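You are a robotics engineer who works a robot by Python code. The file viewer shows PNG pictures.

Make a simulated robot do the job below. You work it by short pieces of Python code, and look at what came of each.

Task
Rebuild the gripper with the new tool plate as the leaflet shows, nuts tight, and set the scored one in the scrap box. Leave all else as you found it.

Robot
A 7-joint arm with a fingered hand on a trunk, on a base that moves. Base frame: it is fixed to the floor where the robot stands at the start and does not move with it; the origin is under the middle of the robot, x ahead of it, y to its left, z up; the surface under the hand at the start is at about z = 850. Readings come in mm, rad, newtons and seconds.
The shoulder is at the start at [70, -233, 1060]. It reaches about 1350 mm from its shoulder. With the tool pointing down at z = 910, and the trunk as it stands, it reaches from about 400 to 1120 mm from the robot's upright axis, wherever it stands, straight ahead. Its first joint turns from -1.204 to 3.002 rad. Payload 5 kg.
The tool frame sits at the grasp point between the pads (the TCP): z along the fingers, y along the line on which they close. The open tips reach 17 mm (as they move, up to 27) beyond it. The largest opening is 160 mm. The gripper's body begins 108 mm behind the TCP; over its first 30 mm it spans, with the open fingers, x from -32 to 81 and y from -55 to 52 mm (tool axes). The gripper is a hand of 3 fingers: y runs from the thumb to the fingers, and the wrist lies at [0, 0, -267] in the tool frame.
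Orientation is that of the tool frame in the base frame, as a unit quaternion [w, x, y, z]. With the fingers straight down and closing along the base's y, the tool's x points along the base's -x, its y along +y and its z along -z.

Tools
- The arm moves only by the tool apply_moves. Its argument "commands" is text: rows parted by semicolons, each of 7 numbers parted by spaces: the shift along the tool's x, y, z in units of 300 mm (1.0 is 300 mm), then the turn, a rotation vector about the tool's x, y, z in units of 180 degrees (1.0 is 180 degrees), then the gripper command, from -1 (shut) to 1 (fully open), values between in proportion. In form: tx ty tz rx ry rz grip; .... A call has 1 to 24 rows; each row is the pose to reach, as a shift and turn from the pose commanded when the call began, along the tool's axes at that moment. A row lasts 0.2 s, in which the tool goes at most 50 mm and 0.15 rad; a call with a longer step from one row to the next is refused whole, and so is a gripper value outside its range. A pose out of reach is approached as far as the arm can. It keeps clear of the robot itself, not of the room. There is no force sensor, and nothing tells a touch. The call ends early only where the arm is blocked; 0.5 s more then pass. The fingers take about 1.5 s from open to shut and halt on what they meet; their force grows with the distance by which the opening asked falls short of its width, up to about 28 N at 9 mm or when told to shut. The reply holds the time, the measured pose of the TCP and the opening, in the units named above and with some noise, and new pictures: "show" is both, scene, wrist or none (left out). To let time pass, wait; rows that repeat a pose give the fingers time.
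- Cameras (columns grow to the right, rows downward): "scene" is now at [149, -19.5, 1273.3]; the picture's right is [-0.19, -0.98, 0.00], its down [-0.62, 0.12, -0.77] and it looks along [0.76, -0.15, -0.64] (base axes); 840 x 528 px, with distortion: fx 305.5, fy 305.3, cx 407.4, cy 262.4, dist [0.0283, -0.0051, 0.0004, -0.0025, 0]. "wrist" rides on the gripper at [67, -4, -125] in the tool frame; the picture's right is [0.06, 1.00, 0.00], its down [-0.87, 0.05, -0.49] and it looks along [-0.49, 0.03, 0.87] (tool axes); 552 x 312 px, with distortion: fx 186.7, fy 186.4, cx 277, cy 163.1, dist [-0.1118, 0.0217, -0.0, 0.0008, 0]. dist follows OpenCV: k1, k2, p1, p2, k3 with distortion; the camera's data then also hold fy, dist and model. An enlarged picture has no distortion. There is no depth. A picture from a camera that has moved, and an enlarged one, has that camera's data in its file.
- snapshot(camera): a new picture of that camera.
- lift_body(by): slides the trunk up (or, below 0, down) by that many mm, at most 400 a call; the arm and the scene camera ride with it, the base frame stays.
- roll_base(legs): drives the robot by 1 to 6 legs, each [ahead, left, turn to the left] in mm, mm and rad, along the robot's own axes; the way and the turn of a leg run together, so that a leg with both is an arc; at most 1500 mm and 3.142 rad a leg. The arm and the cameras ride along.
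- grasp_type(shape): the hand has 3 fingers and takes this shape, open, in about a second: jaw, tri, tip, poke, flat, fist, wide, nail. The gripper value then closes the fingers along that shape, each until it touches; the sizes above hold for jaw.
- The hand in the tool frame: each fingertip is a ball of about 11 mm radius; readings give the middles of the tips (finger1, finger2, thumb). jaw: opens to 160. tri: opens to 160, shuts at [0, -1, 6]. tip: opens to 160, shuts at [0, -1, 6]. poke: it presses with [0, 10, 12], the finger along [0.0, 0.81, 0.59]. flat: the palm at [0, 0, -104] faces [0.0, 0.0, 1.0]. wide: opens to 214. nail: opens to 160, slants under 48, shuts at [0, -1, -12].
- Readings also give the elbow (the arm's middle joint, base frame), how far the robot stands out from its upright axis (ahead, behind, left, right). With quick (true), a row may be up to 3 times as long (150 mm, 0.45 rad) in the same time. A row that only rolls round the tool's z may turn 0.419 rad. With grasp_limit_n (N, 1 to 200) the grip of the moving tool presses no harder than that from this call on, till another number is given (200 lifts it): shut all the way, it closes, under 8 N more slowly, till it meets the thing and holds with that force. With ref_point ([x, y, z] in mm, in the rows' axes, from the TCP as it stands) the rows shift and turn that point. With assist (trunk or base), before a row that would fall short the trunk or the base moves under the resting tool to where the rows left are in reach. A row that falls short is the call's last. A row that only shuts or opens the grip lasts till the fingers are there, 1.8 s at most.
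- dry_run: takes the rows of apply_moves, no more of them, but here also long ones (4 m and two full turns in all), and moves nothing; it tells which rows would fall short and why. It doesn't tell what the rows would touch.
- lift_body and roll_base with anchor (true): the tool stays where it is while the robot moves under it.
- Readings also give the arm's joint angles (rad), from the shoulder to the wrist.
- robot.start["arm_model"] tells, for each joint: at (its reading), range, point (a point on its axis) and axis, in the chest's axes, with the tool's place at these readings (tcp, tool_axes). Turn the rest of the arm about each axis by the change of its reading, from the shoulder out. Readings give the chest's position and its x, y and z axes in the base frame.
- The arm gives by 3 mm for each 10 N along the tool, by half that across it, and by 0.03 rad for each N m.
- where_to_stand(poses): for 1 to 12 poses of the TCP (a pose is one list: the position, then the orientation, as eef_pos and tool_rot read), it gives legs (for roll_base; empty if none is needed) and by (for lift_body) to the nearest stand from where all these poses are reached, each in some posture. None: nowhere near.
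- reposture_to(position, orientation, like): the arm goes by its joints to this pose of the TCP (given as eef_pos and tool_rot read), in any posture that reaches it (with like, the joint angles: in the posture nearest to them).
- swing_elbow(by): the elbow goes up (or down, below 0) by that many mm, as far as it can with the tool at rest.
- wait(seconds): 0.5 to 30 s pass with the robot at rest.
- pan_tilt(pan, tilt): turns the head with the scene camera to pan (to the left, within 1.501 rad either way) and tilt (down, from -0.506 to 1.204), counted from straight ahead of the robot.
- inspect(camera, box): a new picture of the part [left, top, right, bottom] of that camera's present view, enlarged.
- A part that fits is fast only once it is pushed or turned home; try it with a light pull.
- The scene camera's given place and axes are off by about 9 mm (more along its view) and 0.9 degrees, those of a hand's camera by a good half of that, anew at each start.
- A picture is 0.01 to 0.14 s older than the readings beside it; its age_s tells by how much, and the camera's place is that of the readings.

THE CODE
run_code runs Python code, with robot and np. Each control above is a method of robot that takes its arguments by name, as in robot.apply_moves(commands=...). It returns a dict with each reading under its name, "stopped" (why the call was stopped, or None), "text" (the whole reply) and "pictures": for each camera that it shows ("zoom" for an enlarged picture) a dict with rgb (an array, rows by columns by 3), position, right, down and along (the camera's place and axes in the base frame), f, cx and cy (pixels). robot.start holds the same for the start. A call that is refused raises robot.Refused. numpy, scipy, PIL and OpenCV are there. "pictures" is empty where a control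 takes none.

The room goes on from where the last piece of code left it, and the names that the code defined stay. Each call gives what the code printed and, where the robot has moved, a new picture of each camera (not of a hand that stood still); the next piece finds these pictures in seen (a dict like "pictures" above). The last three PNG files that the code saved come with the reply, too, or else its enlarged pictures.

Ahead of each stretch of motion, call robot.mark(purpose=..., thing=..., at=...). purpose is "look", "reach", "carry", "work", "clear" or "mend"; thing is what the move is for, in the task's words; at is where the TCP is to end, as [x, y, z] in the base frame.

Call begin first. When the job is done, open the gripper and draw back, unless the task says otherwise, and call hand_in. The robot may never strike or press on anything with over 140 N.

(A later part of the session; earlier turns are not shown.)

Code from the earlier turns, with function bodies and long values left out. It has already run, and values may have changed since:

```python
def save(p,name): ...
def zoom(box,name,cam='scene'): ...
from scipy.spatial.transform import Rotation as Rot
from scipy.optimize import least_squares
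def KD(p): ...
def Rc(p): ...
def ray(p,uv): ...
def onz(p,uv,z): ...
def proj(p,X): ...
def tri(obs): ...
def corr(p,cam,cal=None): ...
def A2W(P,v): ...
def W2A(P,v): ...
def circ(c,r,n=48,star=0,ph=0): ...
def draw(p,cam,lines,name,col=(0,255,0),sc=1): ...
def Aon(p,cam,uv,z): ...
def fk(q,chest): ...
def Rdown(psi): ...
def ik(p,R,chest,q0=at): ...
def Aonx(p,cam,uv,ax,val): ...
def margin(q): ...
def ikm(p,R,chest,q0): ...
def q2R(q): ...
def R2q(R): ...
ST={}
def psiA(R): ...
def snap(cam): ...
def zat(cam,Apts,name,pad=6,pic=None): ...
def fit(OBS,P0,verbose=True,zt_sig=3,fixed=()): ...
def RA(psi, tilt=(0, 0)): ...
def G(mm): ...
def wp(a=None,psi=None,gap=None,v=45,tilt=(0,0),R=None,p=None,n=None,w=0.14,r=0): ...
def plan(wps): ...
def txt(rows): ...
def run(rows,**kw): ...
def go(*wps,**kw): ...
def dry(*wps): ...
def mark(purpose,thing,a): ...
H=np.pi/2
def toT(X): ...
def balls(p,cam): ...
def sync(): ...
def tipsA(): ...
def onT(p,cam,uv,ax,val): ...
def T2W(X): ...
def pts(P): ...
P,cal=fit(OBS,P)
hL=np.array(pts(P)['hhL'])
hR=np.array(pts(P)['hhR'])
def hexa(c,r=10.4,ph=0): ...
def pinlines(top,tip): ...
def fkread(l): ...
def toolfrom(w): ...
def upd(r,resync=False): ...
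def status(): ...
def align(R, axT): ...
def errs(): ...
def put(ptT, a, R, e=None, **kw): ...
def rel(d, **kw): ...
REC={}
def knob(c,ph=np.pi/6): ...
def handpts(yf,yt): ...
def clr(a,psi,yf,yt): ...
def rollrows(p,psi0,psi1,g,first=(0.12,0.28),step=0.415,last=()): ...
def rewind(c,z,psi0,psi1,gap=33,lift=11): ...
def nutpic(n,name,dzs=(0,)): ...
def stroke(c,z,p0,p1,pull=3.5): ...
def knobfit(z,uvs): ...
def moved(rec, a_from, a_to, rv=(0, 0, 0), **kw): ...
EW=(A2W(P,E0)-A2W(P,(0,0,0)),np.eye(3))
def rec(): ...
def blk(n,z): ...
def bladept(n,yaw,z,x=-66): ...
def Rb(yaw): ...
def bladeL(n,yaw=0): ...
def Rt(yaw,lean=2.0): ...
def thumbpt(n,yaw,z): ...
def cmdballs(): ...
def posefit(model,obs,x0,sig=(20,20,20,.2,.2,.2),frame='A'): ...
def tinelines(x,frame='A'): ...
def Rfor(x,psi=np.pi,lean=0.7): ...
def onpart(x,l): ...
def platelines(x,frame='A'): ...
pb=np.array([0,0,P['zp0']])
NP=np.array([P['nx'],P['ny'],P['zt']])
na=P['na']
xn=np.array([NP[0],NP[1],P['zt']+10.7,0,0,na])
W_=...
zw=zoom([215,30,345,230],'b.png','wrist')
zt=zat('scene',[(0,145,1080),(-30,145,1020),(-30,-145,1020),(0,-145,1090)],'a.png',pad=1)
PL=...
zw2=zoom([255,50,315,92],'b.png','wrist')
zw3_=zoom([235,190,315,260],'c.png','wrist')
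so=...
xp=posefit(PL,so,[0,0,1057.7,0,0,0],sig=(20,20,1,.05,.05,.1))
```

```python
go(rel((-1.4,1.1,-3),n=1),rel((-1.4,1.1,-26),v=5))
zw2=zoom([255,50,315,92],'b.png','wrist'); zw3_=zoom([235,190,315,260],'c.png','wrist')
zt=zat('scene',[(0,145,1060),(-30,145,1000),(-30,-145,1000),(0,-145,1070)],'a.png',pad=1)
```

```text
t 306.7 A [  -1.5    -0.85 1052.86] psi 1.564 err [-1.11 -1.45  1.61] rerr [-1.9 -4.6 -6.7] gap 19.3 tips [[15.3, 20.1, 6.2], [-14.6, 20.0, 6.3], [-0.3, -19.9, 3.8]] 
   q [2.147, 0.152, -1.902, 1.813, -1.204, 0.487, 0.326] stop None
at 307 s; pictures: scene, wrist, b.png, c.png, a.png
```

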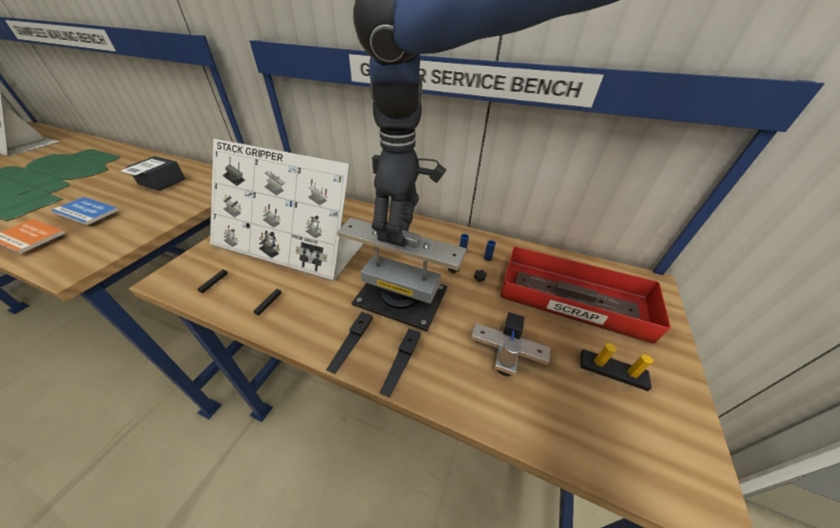

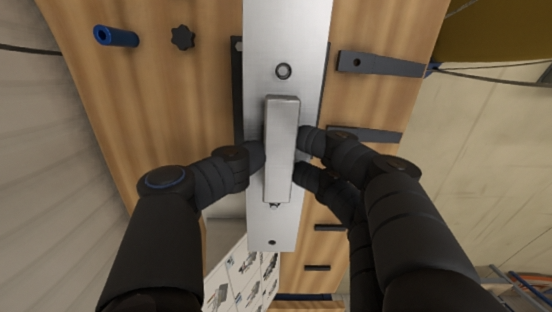

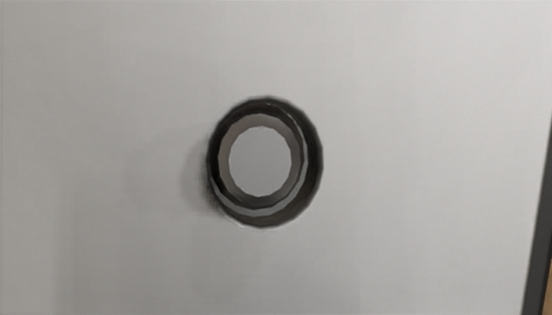

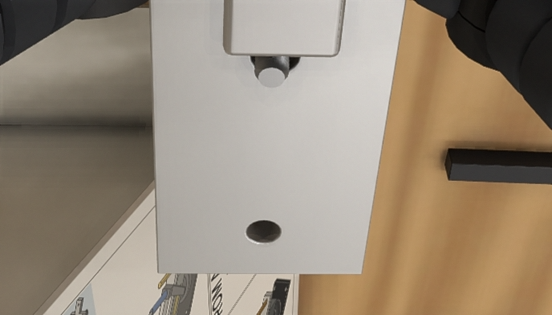

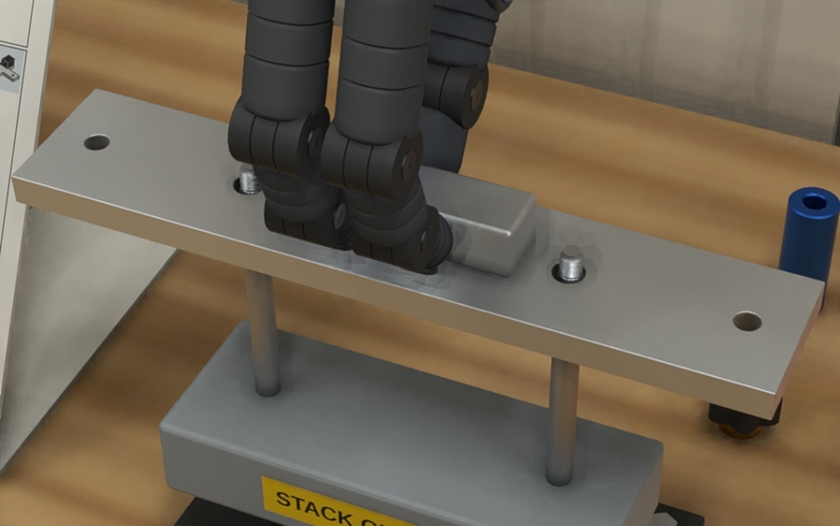

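```python
go(rel((0.7,0,-12),v=12),rel((0.8,0,-76),v=16),rel((0.8,0,-88.5),v=5))
REC['np1']=rec(); zw=zoom([215,30,345,230],'c.png','wrist')
mark('clear','new plate',(0,0,1060))
go(wp(gap=38,n=1))
zw=zoom([215,30,345,230],'b.png','wrist')
zt=zat('scene',[(0,145,970),(-30,145,920),(-30,-145,920),(0,-145,1000)],'a.png',pad=1)
draw(zt,'scene',platelines(np.array([0,0,P['zp1'],0,0,0])),'a.png')
```

```text
t 309.1 A [ -0.13   0.52 966.72] psi 1.565 err [-0.53 -0.08  3.97] rerr [ 2.  -2.9 -5.8] gap 20.0 tips [[15.1, 19.2, 6.1], [-14.6, 20.0, 6.3], [-0.3, -19.9, 3.8]] 
   q [2.047, 0.134, -1.96, 1.831, -1.145, 0.37, 0.353] stop None
t 310.6 A [  0.28  -0.31 965.2 ] psi 1.567 err [-0.12 -0.91  2.44] rerr [ 3.  -1.4 -3.7] gap 40.1 tips [[15.0, 32.6, 6.6], [-14.8, 29.2, 6.5], [0.6, -31.1, 4.6]] 
   q [2.044, 0.136, -1.96, 1.831, -1.143, 0.367, 0.351] stop None
at 311 s; pictures: scene, wrist, c.png, b.png, a.png
```

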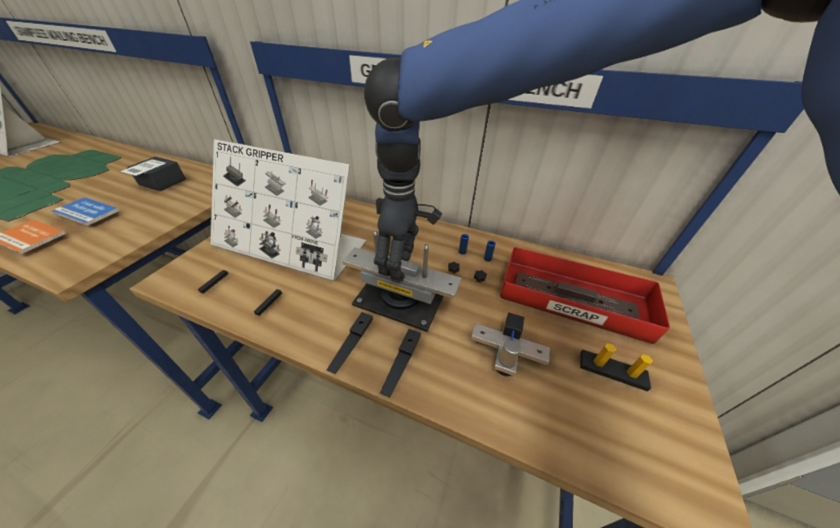

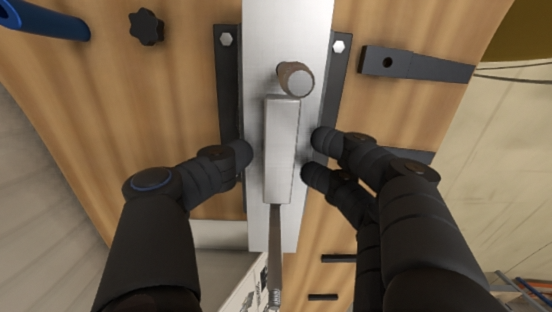

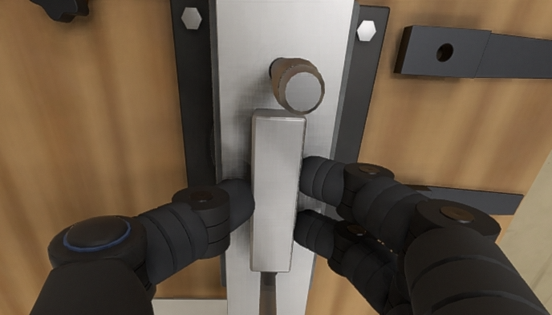

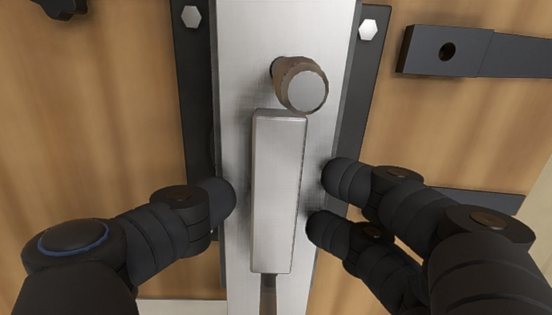

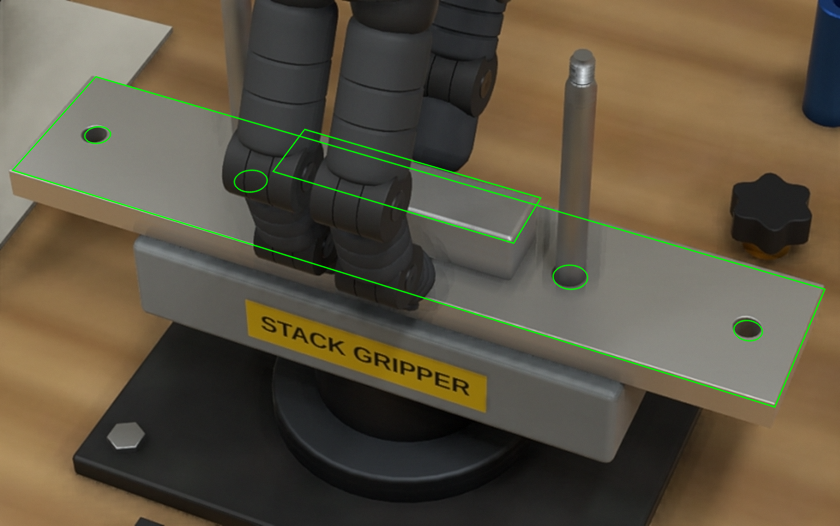

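```python
phL=Aon(zt,'scene',(95,133),P['zp1']); phR=Aon(zt,'scene',(747,326.5),P['zp1']); print(phL,phR)
c0=W2A(P,REC['holdL']['cp'])+[0,0,-0.5]
mark('reach','left pin',c0)
go(rel((0,0,115),v=32,r=20),wp((0,-120,1085),r=60),wp(c0+[0,30,110],R=REC['holdL']['cR'],gap=36,r=40),wp(c0+[0,0,50],v=28),wp(c0,v=17))
zw=zoom([230,100,330,200],'b.png','wrist')
top=np.array([-1.8,5.8,-21.5]);tip=np.array([-1.9,1.5,43.5])
draw(zw,'wrist',pinlines(top,tip),'b.png',sc=1.6)
```

```text
[  0.43 123.25 945.16] [   1.48 -121.43  945.16]
t 315.5 A [  -6.13 -450.32  897.61] psi 1.571 err [-1.59  0.41  2.57] rerr [ 1.7 -4.4 -4.3] gap 36.1 tips [[14.7, 29.1, 6.3], [-14.5, 27.7, 6.1], [0.1, -30.4, 5.5]] 
   q [2.126, 0.937, -2.224, 2.271, -1.241, 0.185, -0.087] stop None
at 316 s; pictures: scene, wrist, b.png
```

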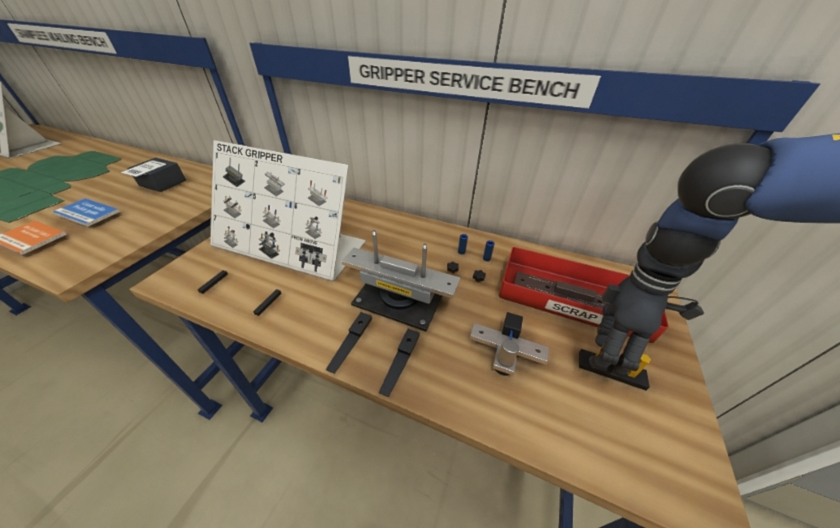

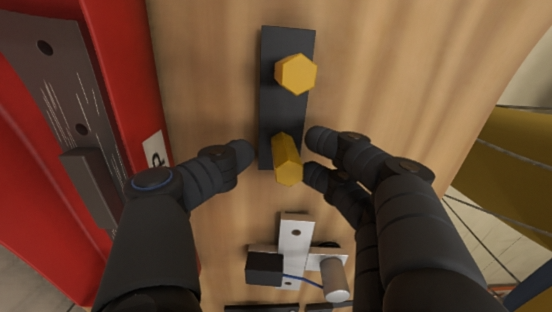

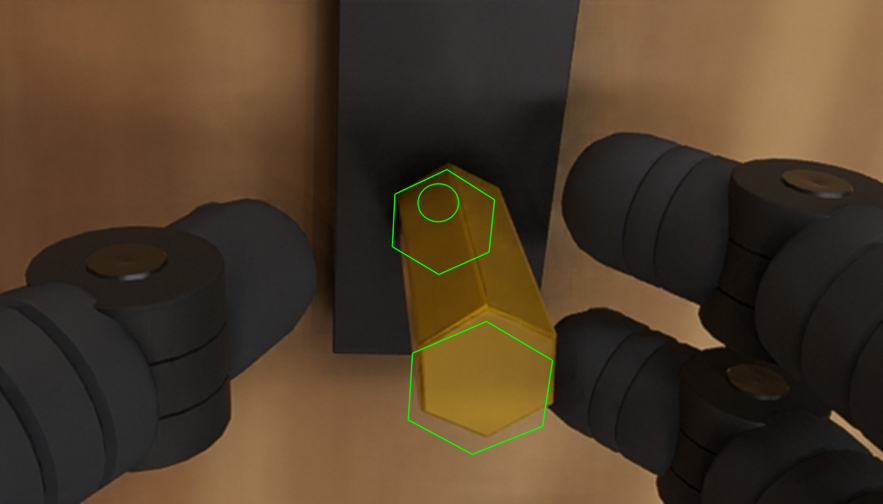

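```python
go(rel((-0.5,-0.5,-1),n=1),wp(gap=0,n=1),wp(n=1))
mark('carry','left pin',phL+[4,0,34])
Rp=align(RA(H),tip-top)
go(rel((0,0,14),v=7),rel((0,0,70),v=28,r=25),put(tip,(0,-160,1075),Rp,EW,r=70),put(tip,phL+[0,0,130],Rp,EW,r=35),put(tip,phL+[0,0,35],Rp,EW,v=32),put(tip,phL+[0,0,16],Rp,EW,v=10))
zw=zoom([235,100,325,195],'b.png','wrist')
za=zat('scene',[phL+(15,0,45),phL+(-28,0,-10),phL+(0,22,10),phL+(0,-22,10)],'a.png',pad=1)
Lh=[A2W(P,circ(phL,4.6))]
draw(zw,'wrist',pinlines(top,tip)+Lh,'c.png',sc=1.6)
print('tip',W2A(P,T2W(tip))-phL)
```

```text
t 317.6 A [  -5.61 -450.85  896.83] psi 1.568 err [-0.57  0.39  2.79] rerr [ 0.2 -2.2 -7.2] gap 3.8 tips [[15.5, 10.8, 5.0], [-14.3, 13.1, 7.2], [-0.2, -13.9, 3.5]] 
   q [2.124, 0.937, -2.224, 2.271, -1.241, 0.182, -0.089] stop None
t 322.9 A [   4.99  123.74 1005.5 ] psi 1.569 err [-0.8   2.33  2.62] rerr [ 2.9 -2.  -1.6] gap 3.8 tips [[14.7, 10.3, 5.8], [-15.6, 12.3, 6.0], [0.0, -13.0, 4.7]] 
   q [2.07, -0.068, -1.962, 1.531, -1.143, 0.572, 0.281] stop None
tip [ 0.28  2.46 17.02]
at 323 s; pictures: scene, wrist, b.png, a.png, c.png
```

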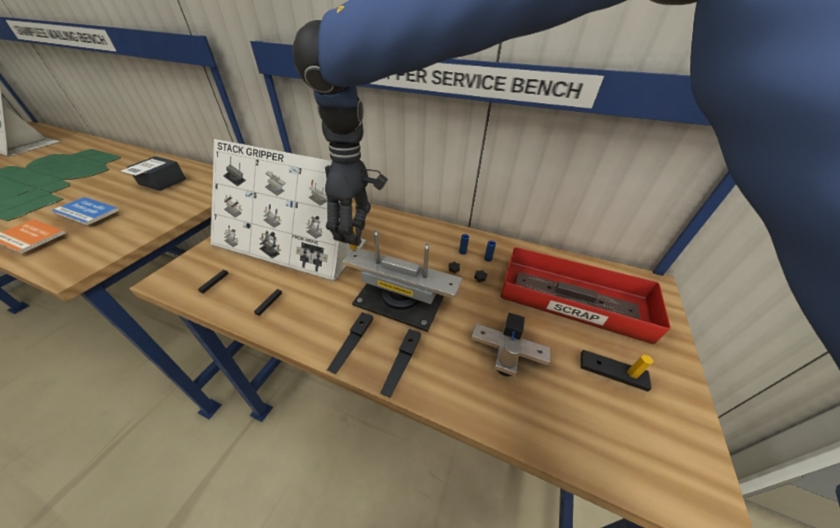

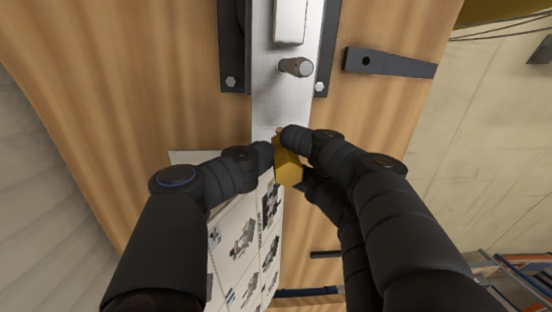

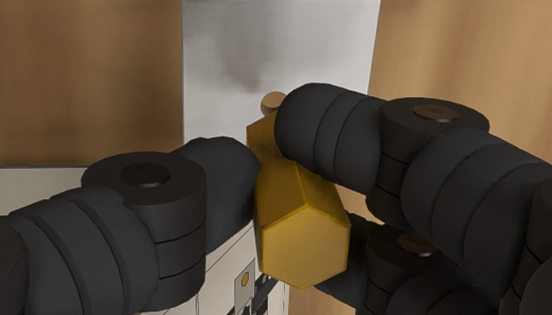

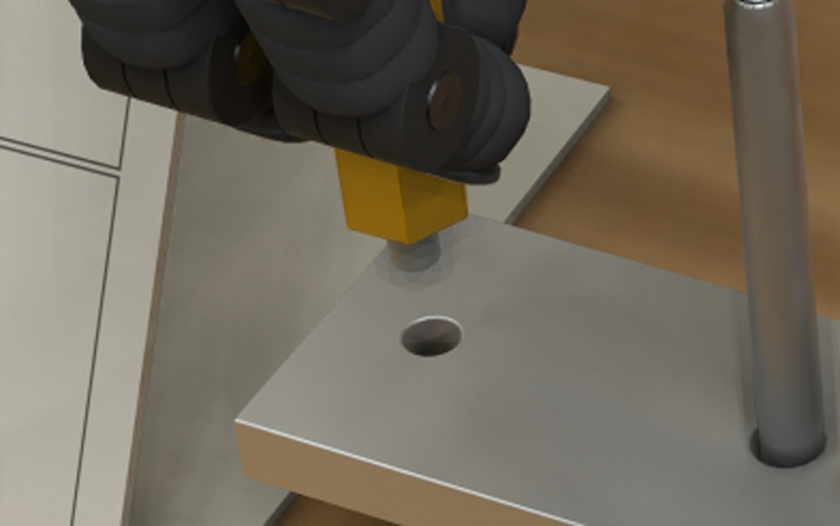

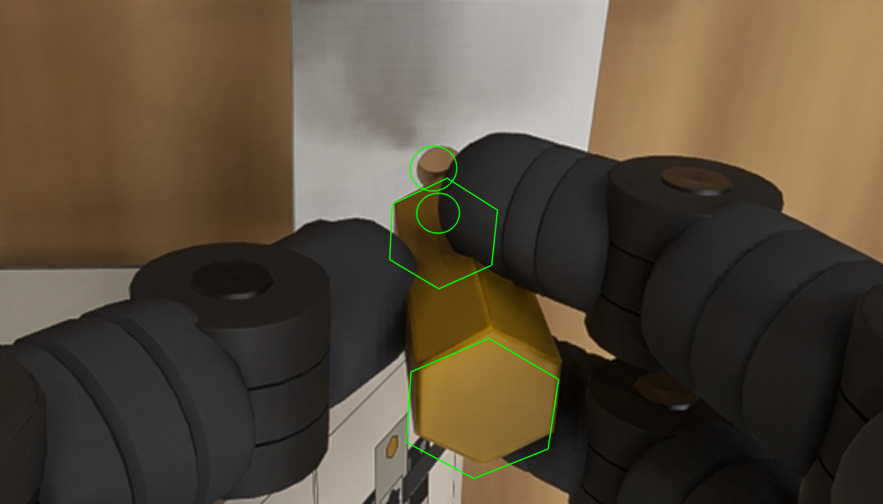

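```python
PIN={}
for k in range(6):
    a=np.pi/6+k*np.pi/3   # corners in the gripper's axes
    PIN['t%d'%k]=(10.3*np.cos(a),10.3*np.sin(a),65.); PIN['b%d'%k]=(10.3*np.cos(a),10.3*np.sin(a),10.)
PIN['tip']=(0,0,0.)
def relfit(model,obs,marks,x0,sig=(20,20,20,.1,.1,.3)):
    # marks: fixed points (gripper frame) seen in the same pictures; the wrist camera may be off by a common shift
    x0=np.array(x0,float)
    def cam(p,c,d):
        q=corr(p,c)
        q['position']=q['position']+(d[:3] if c=='wrist' else d[3:]); return q
    def res(v):
        x,d=v[:6],v[6:]; out=[]
        for p,c,o in obs: out.append((proj(cam(p,c,d),A2W(P,Rot.from_rotvec(x[3:]).apply([model[k] for k in o])+x[:3]))-np.array(list(o.values()))).ravel())
        for p,c,X,uv in marks: out.append((proj(cam(p,c,d),A2W(P,X))[0]-uv)*1.5)
        return np.concatenate(out+[(x-x0)/np.array(sig),d/[.8,.8,.8,.4,.4,.4]])
    s=least_squares(res,np.r_[x0,np.zeros(6)],loss='soft_l1'); sd=np.sqrt(np.diag(np.linalg.inv(s.jac.T@s.jac)))
    print('pos',s.x[:3],'deg',np.degrees(s.x[3:6]),'sd',sd[:3],'cam',s.x[6:],'maxres %.1f'%np.abs(s.fun[:-12]).max()); return s.x[:6]
# corners: t4 (-b), t3 (-a,-b), t2 (-a,+b), t1 (+b), t0 (+a,+b), t5 (+a,-b)
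x=relfit(PIN,[(zw,'wrist',dict(t4=(306,205),t3=(350,224),t2=(346,268),t1=(302,289),t0=(260,272),t5=(262,226),b5=(246,127))),(za,'scene',dict(b2=(346,227),b3=(407,244),b4=(467,218),tip=(414,256)))],
  [(zw,'wrist',phL,(273.5,106)),(za,'scene',phL,(432,336))],np.r_[phL+[0,0,15],0,0,0])
print('tip - hole',x[:3]-phL)
```

```text
pos [  1.28 125.24 960.93] deg [ 0.84 -0.6   2.32] sd [0.37 0.28 0.35] cam [ 0.9  -0.7   0.56  0.3  -0.02  0.26] maxres 4.7
tip - hole [ 0.85  1.99 15.77]
at 323 s; pictures: none, as the robot has not moved
```

```python
go(rel((-0.85,-1.9,-9),n=1),rel((-0.85,-1.9,-14.3),n=2))
zw=zoom([235,100,325,195],'b.png','wrist')
za=zat('scene',[phL+(15,0,35),phL+(-28,0,-10),phL+(0,22,10),phL+(0,-22,10)],'a.png',pad=1)
draw(za,'scene',Lh+[A2W(P,circ(phL+[0,0,1.5],3.9))],'c.png')
```

```text
t 323.8 A [  4.06 120.27 992.37] psi 1.572 err [-0.88  0.76  3.8 ] rerr [ 4.4 -3.8  0.8] gap 3.9 tips [[14.7, 10.3, 5.8], [-15.6, 12.3, 6.0], [0.0, -13.0, 4.7]] 
   q [2.053, -0.065, -1.967, 1.539, -1.136, 0.55, 0.286] stop None
at 324 s; pictures: scene, wrist, b.png, a.png, c.png
```

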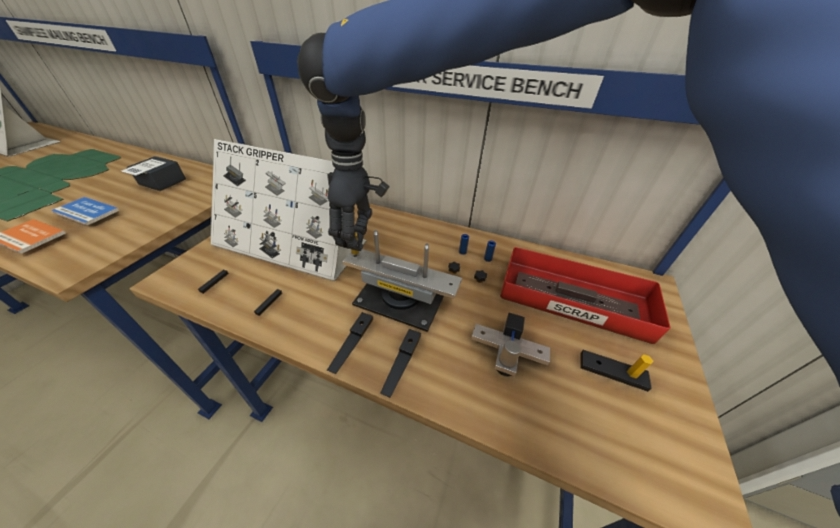

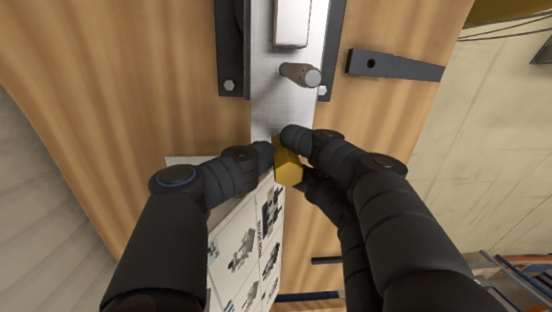

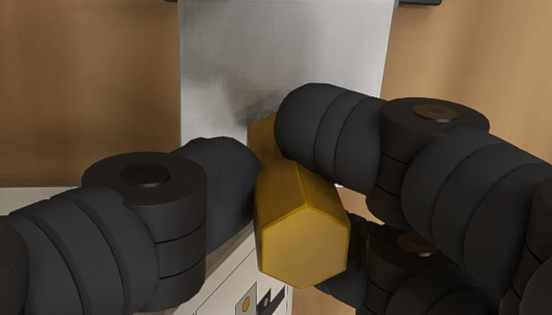

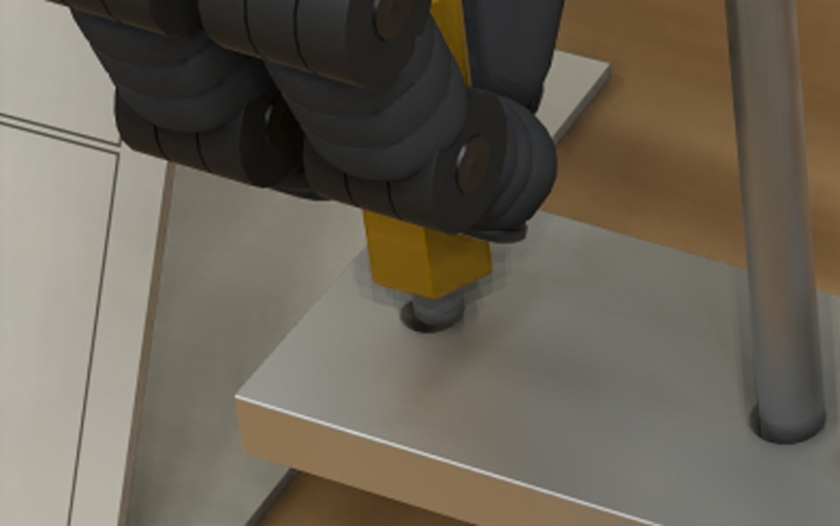

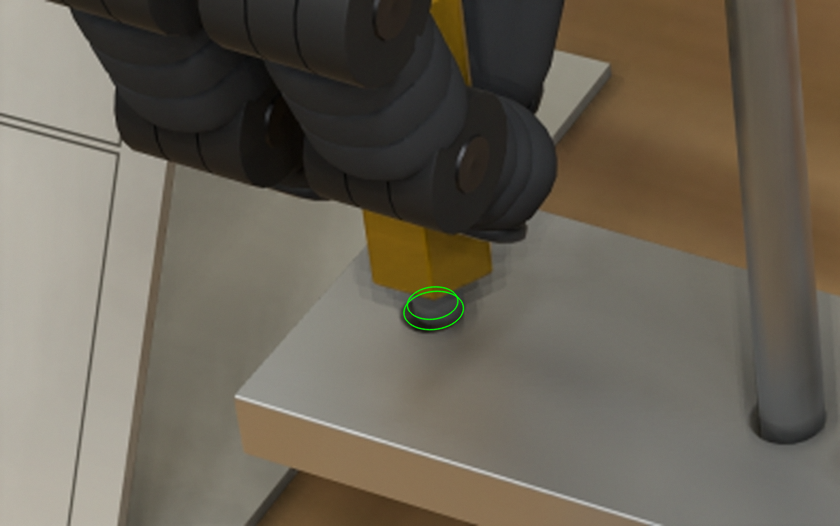

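```python
mark('work','left pin',phL+[4,0,34])
go(rel((-0.7,0.8,-1),n=1),rel((-0.7,0.8,-12),n=4))
zw=zoom([235,100,325,195],'b.png','wrist')
za=zat('scene',[phL+(15,0,35),phL+(-28,0,-10),phL+(0,22,10),phL+(0,-22,10)],'a.png',pad=1)
draw(za,'scene',[A2W(P,hexa(phL,10.3,np.pi/6))],'c.png')
```

```text
t 325.2 A [  4.61 120.36 980.  ] psi 1.570 err [0.37 0.04 3.42] rerr [ 3.2 -3.4 -1.4] gap 4.0 tips [[14.7, 10.3, 5.8], [-15.6, 12.3, 6.0], [0.0, -13.0, 4.7]] 
   q [2.039, -0.066, -1.97, 1.539, -1.131, 0.536, 0.288] stop None
at 325 s; pictures: scene, wrist, b.png, a.png, c.png
```

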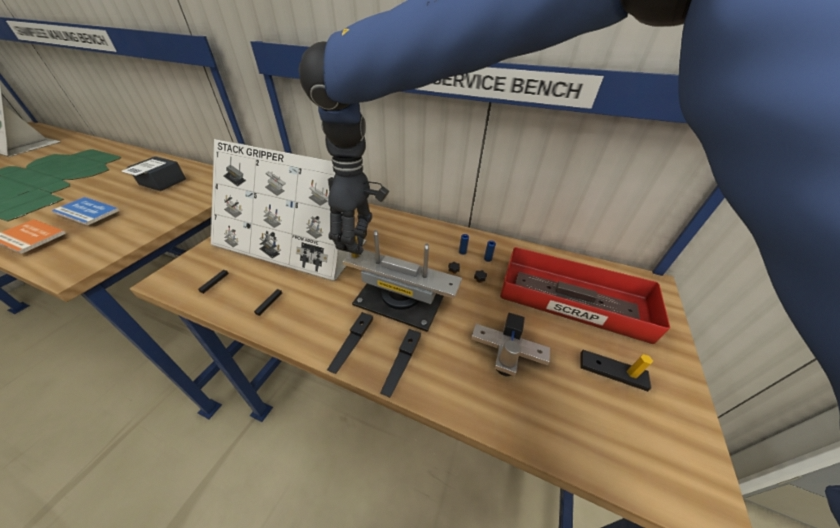

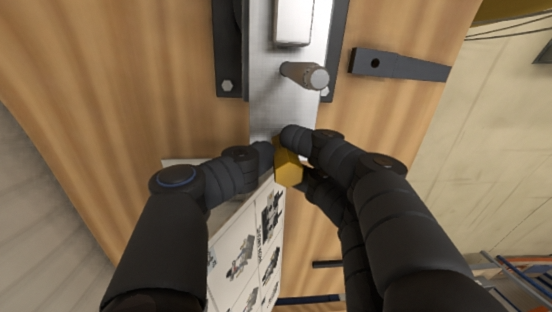

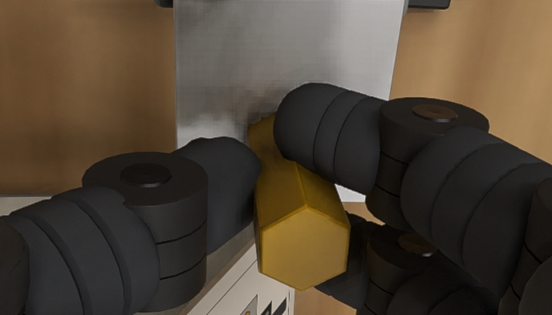

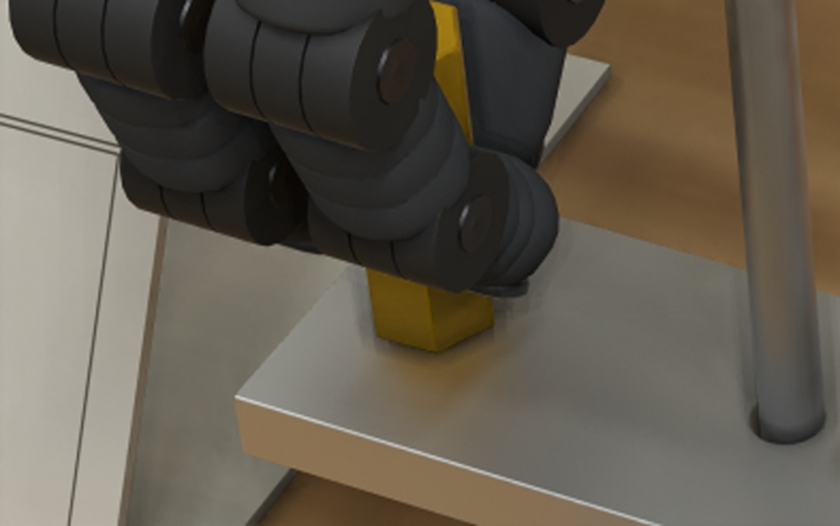

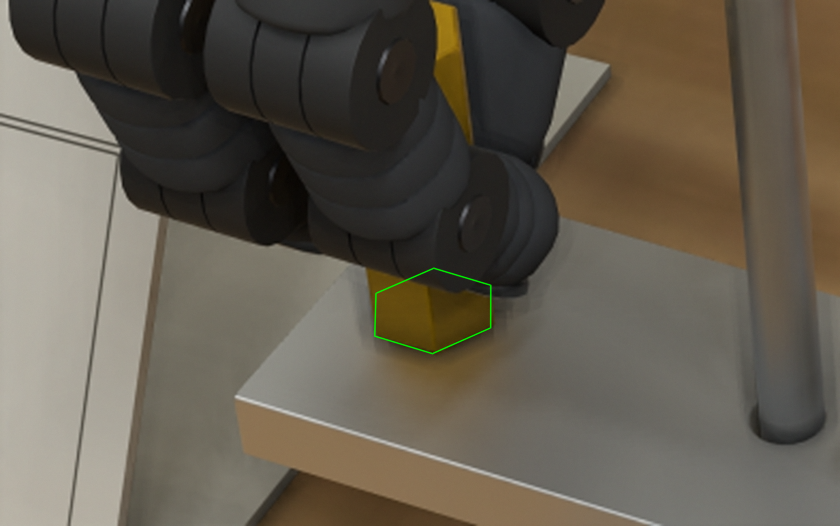

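```python
cz=W2A(P,ST['cp'])
go(wp(cz+[0,0,-2.5],n=1),wp(n=1))
za=zat('scene',[phL+(15,0,35),phL+(-28,0,-10),phL+(0,22,10),phL+(0,-22,10)],'a.png',pad=1)
PLo=platelines(np.array([0.9,0.9,P['zp1'],0,0,0.004]))[:1]+[A2W(P,hexa(phL,10.3,np.pi/6))]
draw(za,'scene',PLo,'a.png')
go(wp(cz+[0,0,3.5],n=2))
za=zat('scene',[phL+(15,0,35),phL+(-28,0,-10),phL+(0,22,10),phL+(0,-22,10)],'b.png',pad=1)
draw(za,'scene',PLo,'b.png')
```

```text
t 325.7 A [  4.68 120.47 979.65] psi 1.570 err [0.44 0.16 5.58] rerr [ 3.9 -3.1 -1.5] gap 4.0 tips [[14.7, 10.3, 5.8], [-15.6, 12.3, 6.0], [0.0, -13.0, 4.7]] 
   q [2.037, -0.066, -1.972, 1.538, -1.131, 0.536, 0.288] stop None
t 326.6 A [  3.49 120.34 981.44] psi 1.570 err [-0.76  0.02  1.37] rerr [ 0.6 -1.9 -0.5] gap 4.3 tips [[14.7, 10.3, 5.8], [-15.6, 12.3, 6.0], [0.0, -13.0, 4.7]] 
   q [2.04, -0.066, -1.969, 1.539, -1.134, 0.539, 0.288] stop None
at 327 s; pictures: scene, wrist, a.png, b.png
```

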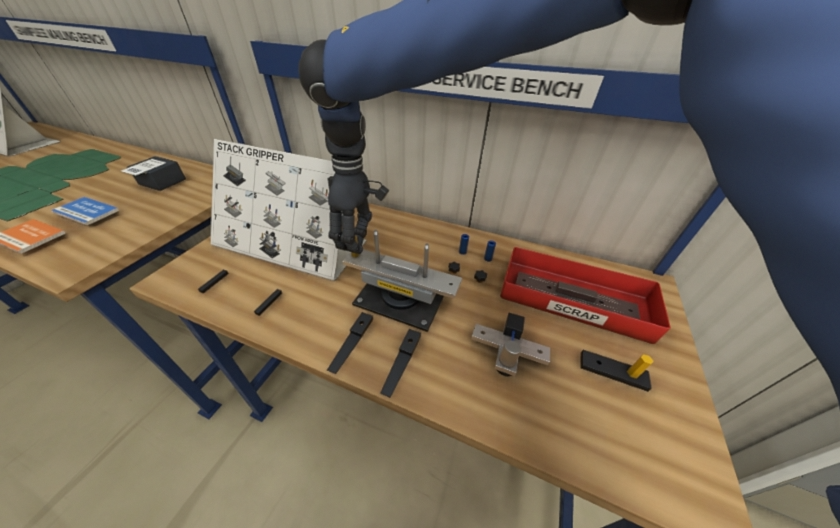

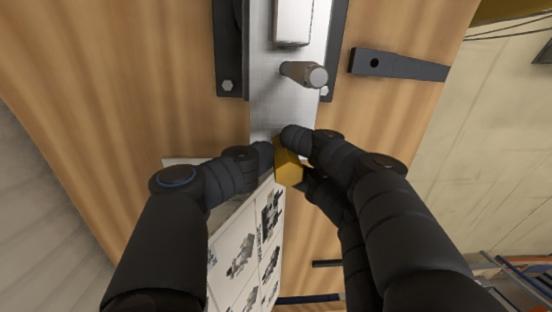

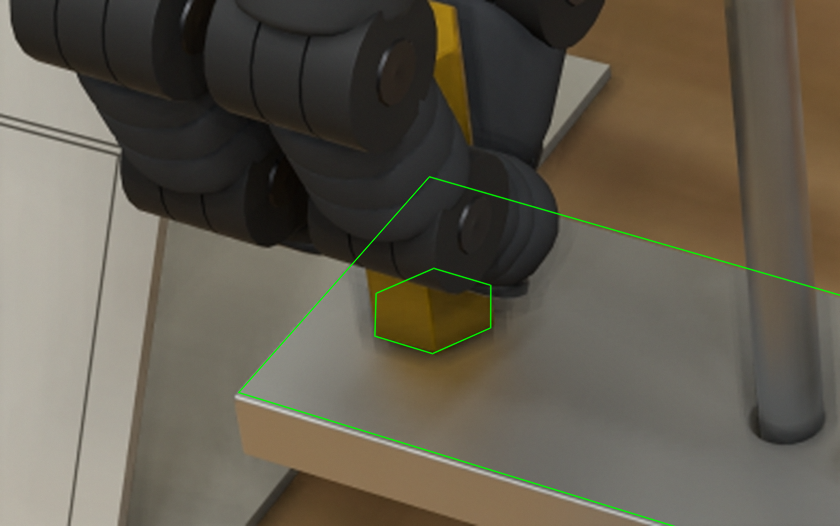

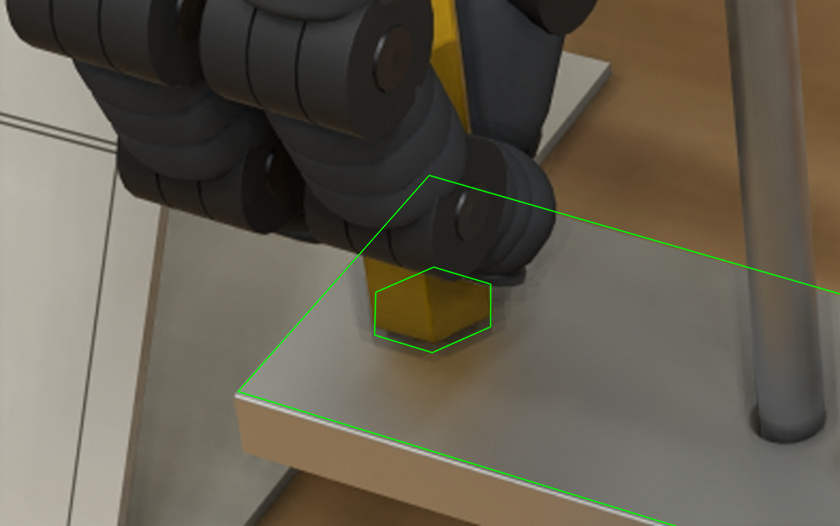

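```python
print(list(REC.keys()))
print(cz, W2A(P,ST['cp']))
status()
```

```text
['holdL', 'holdR', 'nutR', 'nutL', 'bridge0', 'bridgeT', 'spR0', 'spRT', 'spL0', 'spLT', 'tR0', 'tRup', 'tRT', 'tLup', 'tLT', 'pl0', 'pl1', 'np0', 'np1']
[  4.25 120.32 976.57] [  4.25 120.32 980.07]
t 326.6 A [  3.49 120.34 981.44] psi 1.570 err [-0.76  0.02  1.37] rerr [ 0.6 -1.9 -0.5] gap 4.3 tips [[14.7, 10.3, 5.8], [-15.6, 12.3, 6.0], [0.0, -13.0, 4.7]] 
   q [2.04, -0.066, -1.969, 1.539, -1.134, 0.539, 0.288] stop None
at 327 s; pictures: none, as the robot has not moved
```

```python
mark('work','left pin',cz+[0,0,-2])
go(wp(cz+[0,0,-2],n=2),wp(n=1))
p1=zat('scene',[[0,122,945],[0,122,1000],[-30,100,945],[30,145,945]],'a.png',pad=10)
print(REC['holdR'], W2A(P,REC['holdR']['cp']), psiA(REC['holdR']['cR']), hR, hL, W2A(P,REC['holdL']['cp']))
print(phR, PIN)
```

```text
t 327.7 A [  5.09 121.21 980.61] psi 1.571 err [0.84 0.89 6.04] rerr [ 4.6 -1.5 -0.5] gap 4.7 tips [[14.7, 10.3, 5.8], [-15.6, 12.3, 6.0], [0.0, -13.0, 4.7]] 
   q [2.037, -0.066, -1.97, 1.539, -1.133, 0.536, 0.286] stop None
{'cp': array([ 375.36, -371.73,  894.54]), 'cR': array([[-0.22, -0.97, -0.07],
       [-0.97,  0.22,  0.01],
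       [ 0.01,  0.07, -1.  ]]), 'p': array([ 374.61, -372.78,  896.65]), 'R': array([[-0.23, -0.97, -0.07],
       [-0.97,  0.23,  0.01],
       [ 0.01,  0.07, -1.  ]])} [  -5.98 -510.02  894.54] 1.5752799731275862 [ -11.27 -509.5   863.63] [ -11.23 -449.61  863.63] [  -4.54 -450.73  895.54]
[   1.48 -121.43  945.16] {'t0': (np.float64(8.92006165897972), np.float64(5.1499999999999995), 65.0), 'b0': (np.float64(8.92006165897972), np.float64(5.1499999999999995), 10.0), 't1': (np.float64(6.30693101560887e-16), np.float64(10.3), 65.0), 'b1': (np.float64(6.30693101560887e-16), np.float64(10.3), 10.0), 't2': (np.float64(-8.920061658979717), np.float64(5.150000000000004), 65.0), 'b2': (np.float64(-8.920061658979717), np.float64(5.150000000000004), 10.0), 't3': (np.float64(-8.920061658979721), np.float64(-5.149999999999998), 65.0), 'b3': (np.float64(-8.920061658979721), np.float64(-5.149999999999998), 10.0), 't4': (np.float64(-1.892079304682661e-15), np.float64(-10.3), 65.0), 'b4': (np.float64(-1.892079304682661e-15), np.float64(-10.3), 10.0), 't5': (np.float64(8.920061658979721), np.float64(-5.149999999999997), 65.0), 'b5': (np.float64(8.920061658979721), np.float64(-5.149999999999997), 10.0), 'tip': (0, 0, 0.0)}
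at 328 s; pictures: scene, wrist, a.png
```

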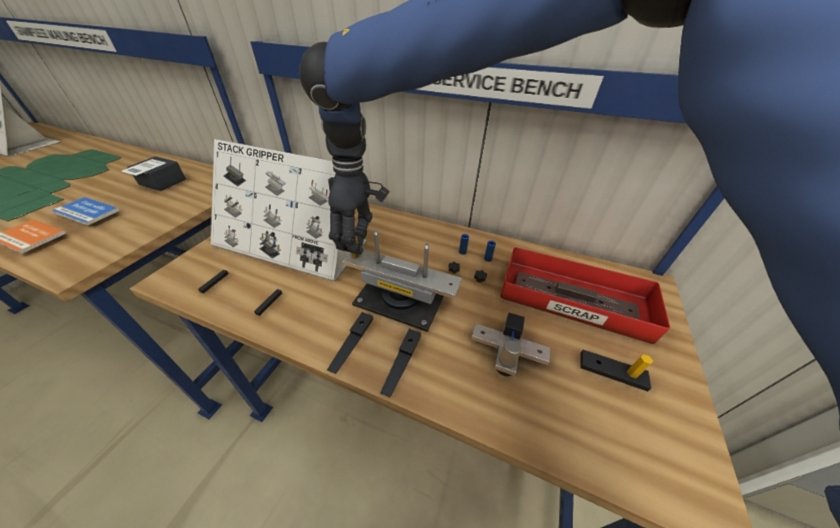

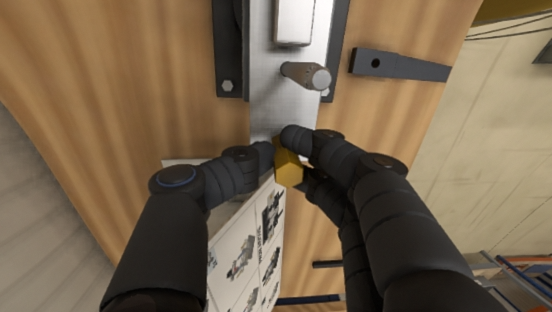

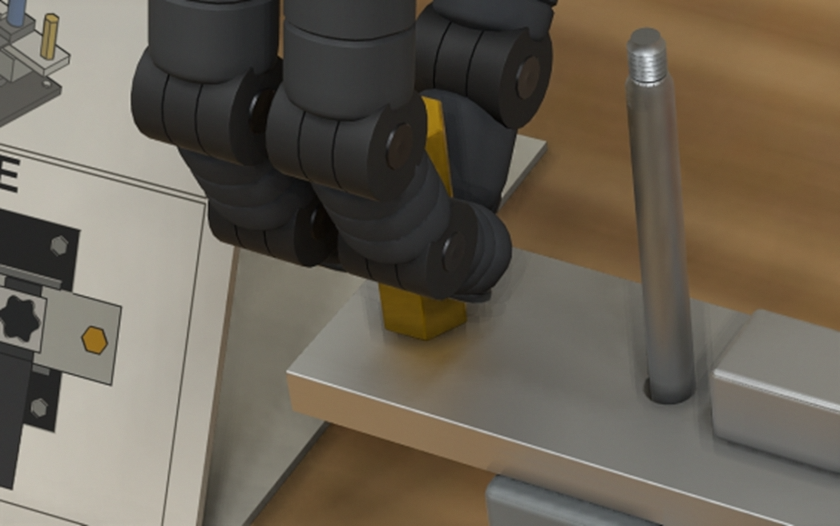

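```python
mark('clear','left pin',[4,120,1085])
hp=W2A(P,REC['holdR']['cp']); hRR=REC['holdR']['cR']
go(wp(cz+[0,0,1],gap=14,n=1),wp(gap=36,n=1),wp([4,120,1040],v=30))
mark('reach','right pin',hp)
go(wp([3,115,1090],v=45,r=25),wp([-3,-130,1090],v=50,r=60),wp(hp+[0,0,130],R=hRR,v=50,r=60),wp(hp+[0,0,50],v=35))
pw=zat('wrist',[hR+[0,0,55],hR+[-30,-30,0],hR+[30,30,0]],'a.png',pad=15)
ps=zat('scene',[[0,122,945],[0,122,1000],[-30,100,945],[30,145,945]],'b.png',pad=10)
```

```text
t 330.1 A [   3.65  120.58 1042.37] psi 1.569 err [-0.35  0.58  2.37] rerr [ 4.3 -3.  -1.6] gap 37.0 tips [[14.5, 29.3, 6.2], [-14.7, 28.8, 5.6], [0.4, -30.4, 4.4]] 
   q [2.115, -0.059, -1.943, 1.525, -1.169, 0.618, 0.265] stop None
t 334.8 A [  -6.68 -509.21  946.29] psi 1.572 err [-0.69  0.81  1.75] rerr [ 0.9 -0.8 -3.4] gap 37.0 tips [[14.5, 29.3, 6.2], [-14.7, 28.8, 5.6], [0.4, -30.4, 4.4]] 
   q [2.286, 1.044, -2.283, 2.279, -1.323, 0.269, -0.202] stop None
at 335 s; pictures: scene, wrist, a.png, b.png
```

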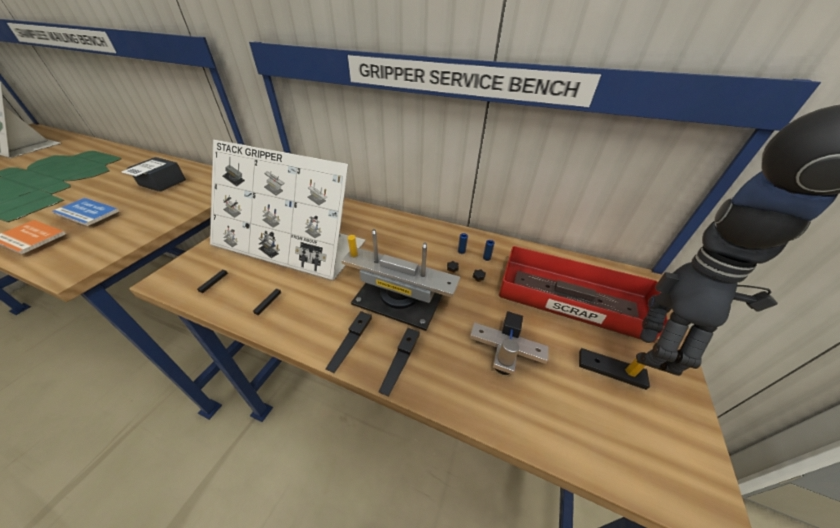

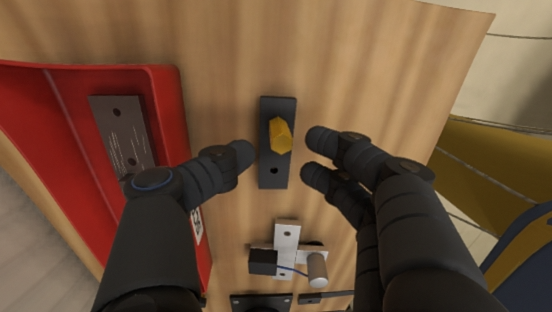

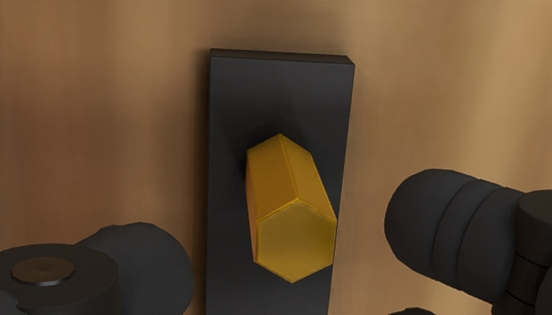

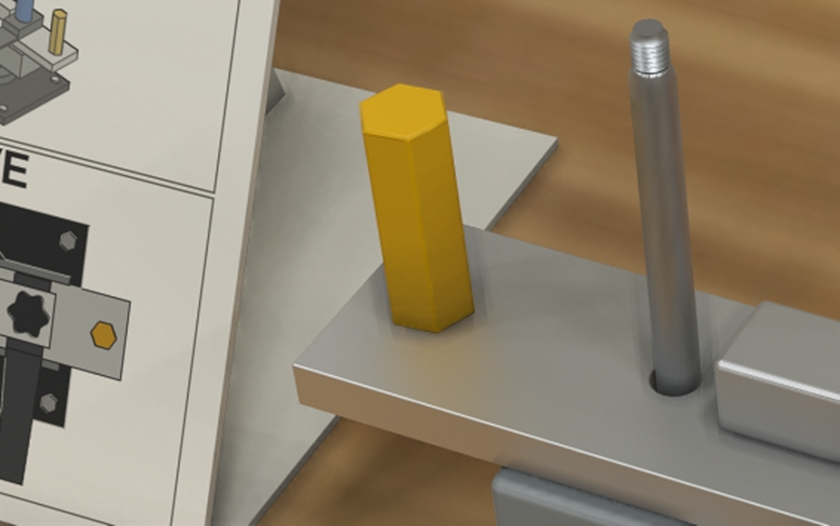

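```python
zoom([255,158,350,218],'a.png','scene')
zoom([210,185,335,245],'b.png','scene')
zoom([205,215,335,280],'c.png','scene')
```

```text
at 335 s; pictures: a.png, b.png, c.png
```

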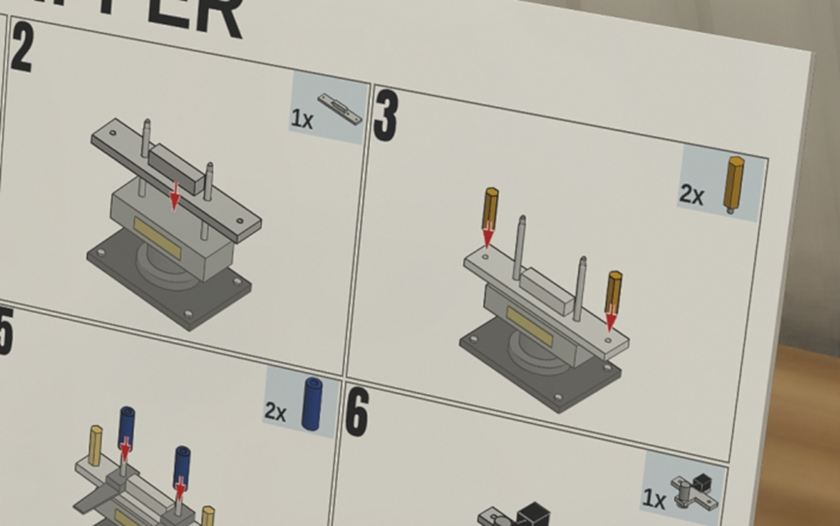

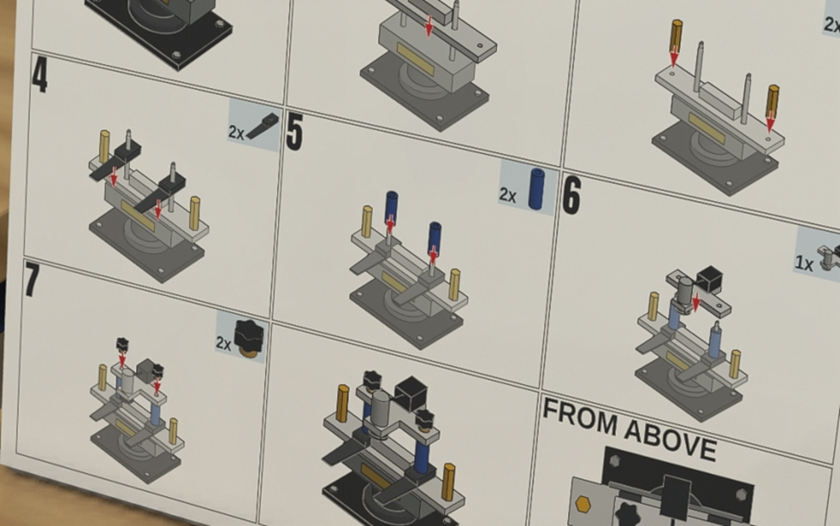

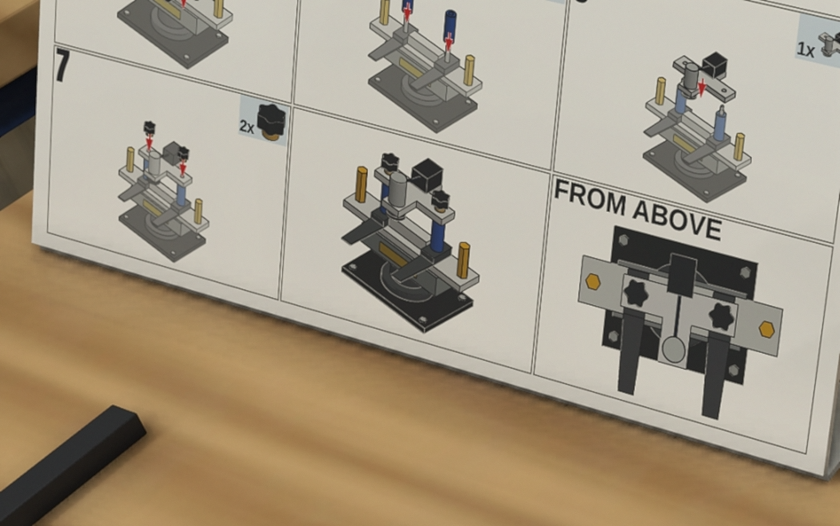

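```python
pw=zat('wrist',[hR+[0,0,55],hR+[-30,-30,0],hR+[30,30,0]],'a.png',pad=15)
def hexA(c):
    return np.array([c+np.array(PIN['t%d'%(i%6)])*[1,1,0] for i in range(7)])
L=[A2W(P,hexA(hR+[0,0,55])),A2W(P,hexA(hR))]
draw(pw,'wrist',L,'a.png',sc=2)
ps=zat('scene',[hR+[0,0,55],hR+[-30,-30,0],hR+[30,30,0]],'b.png',pad=10)
draw(ps,'scene',L,'b.png')
```

```text
at 335 s; pictures: a.png, b.png
```

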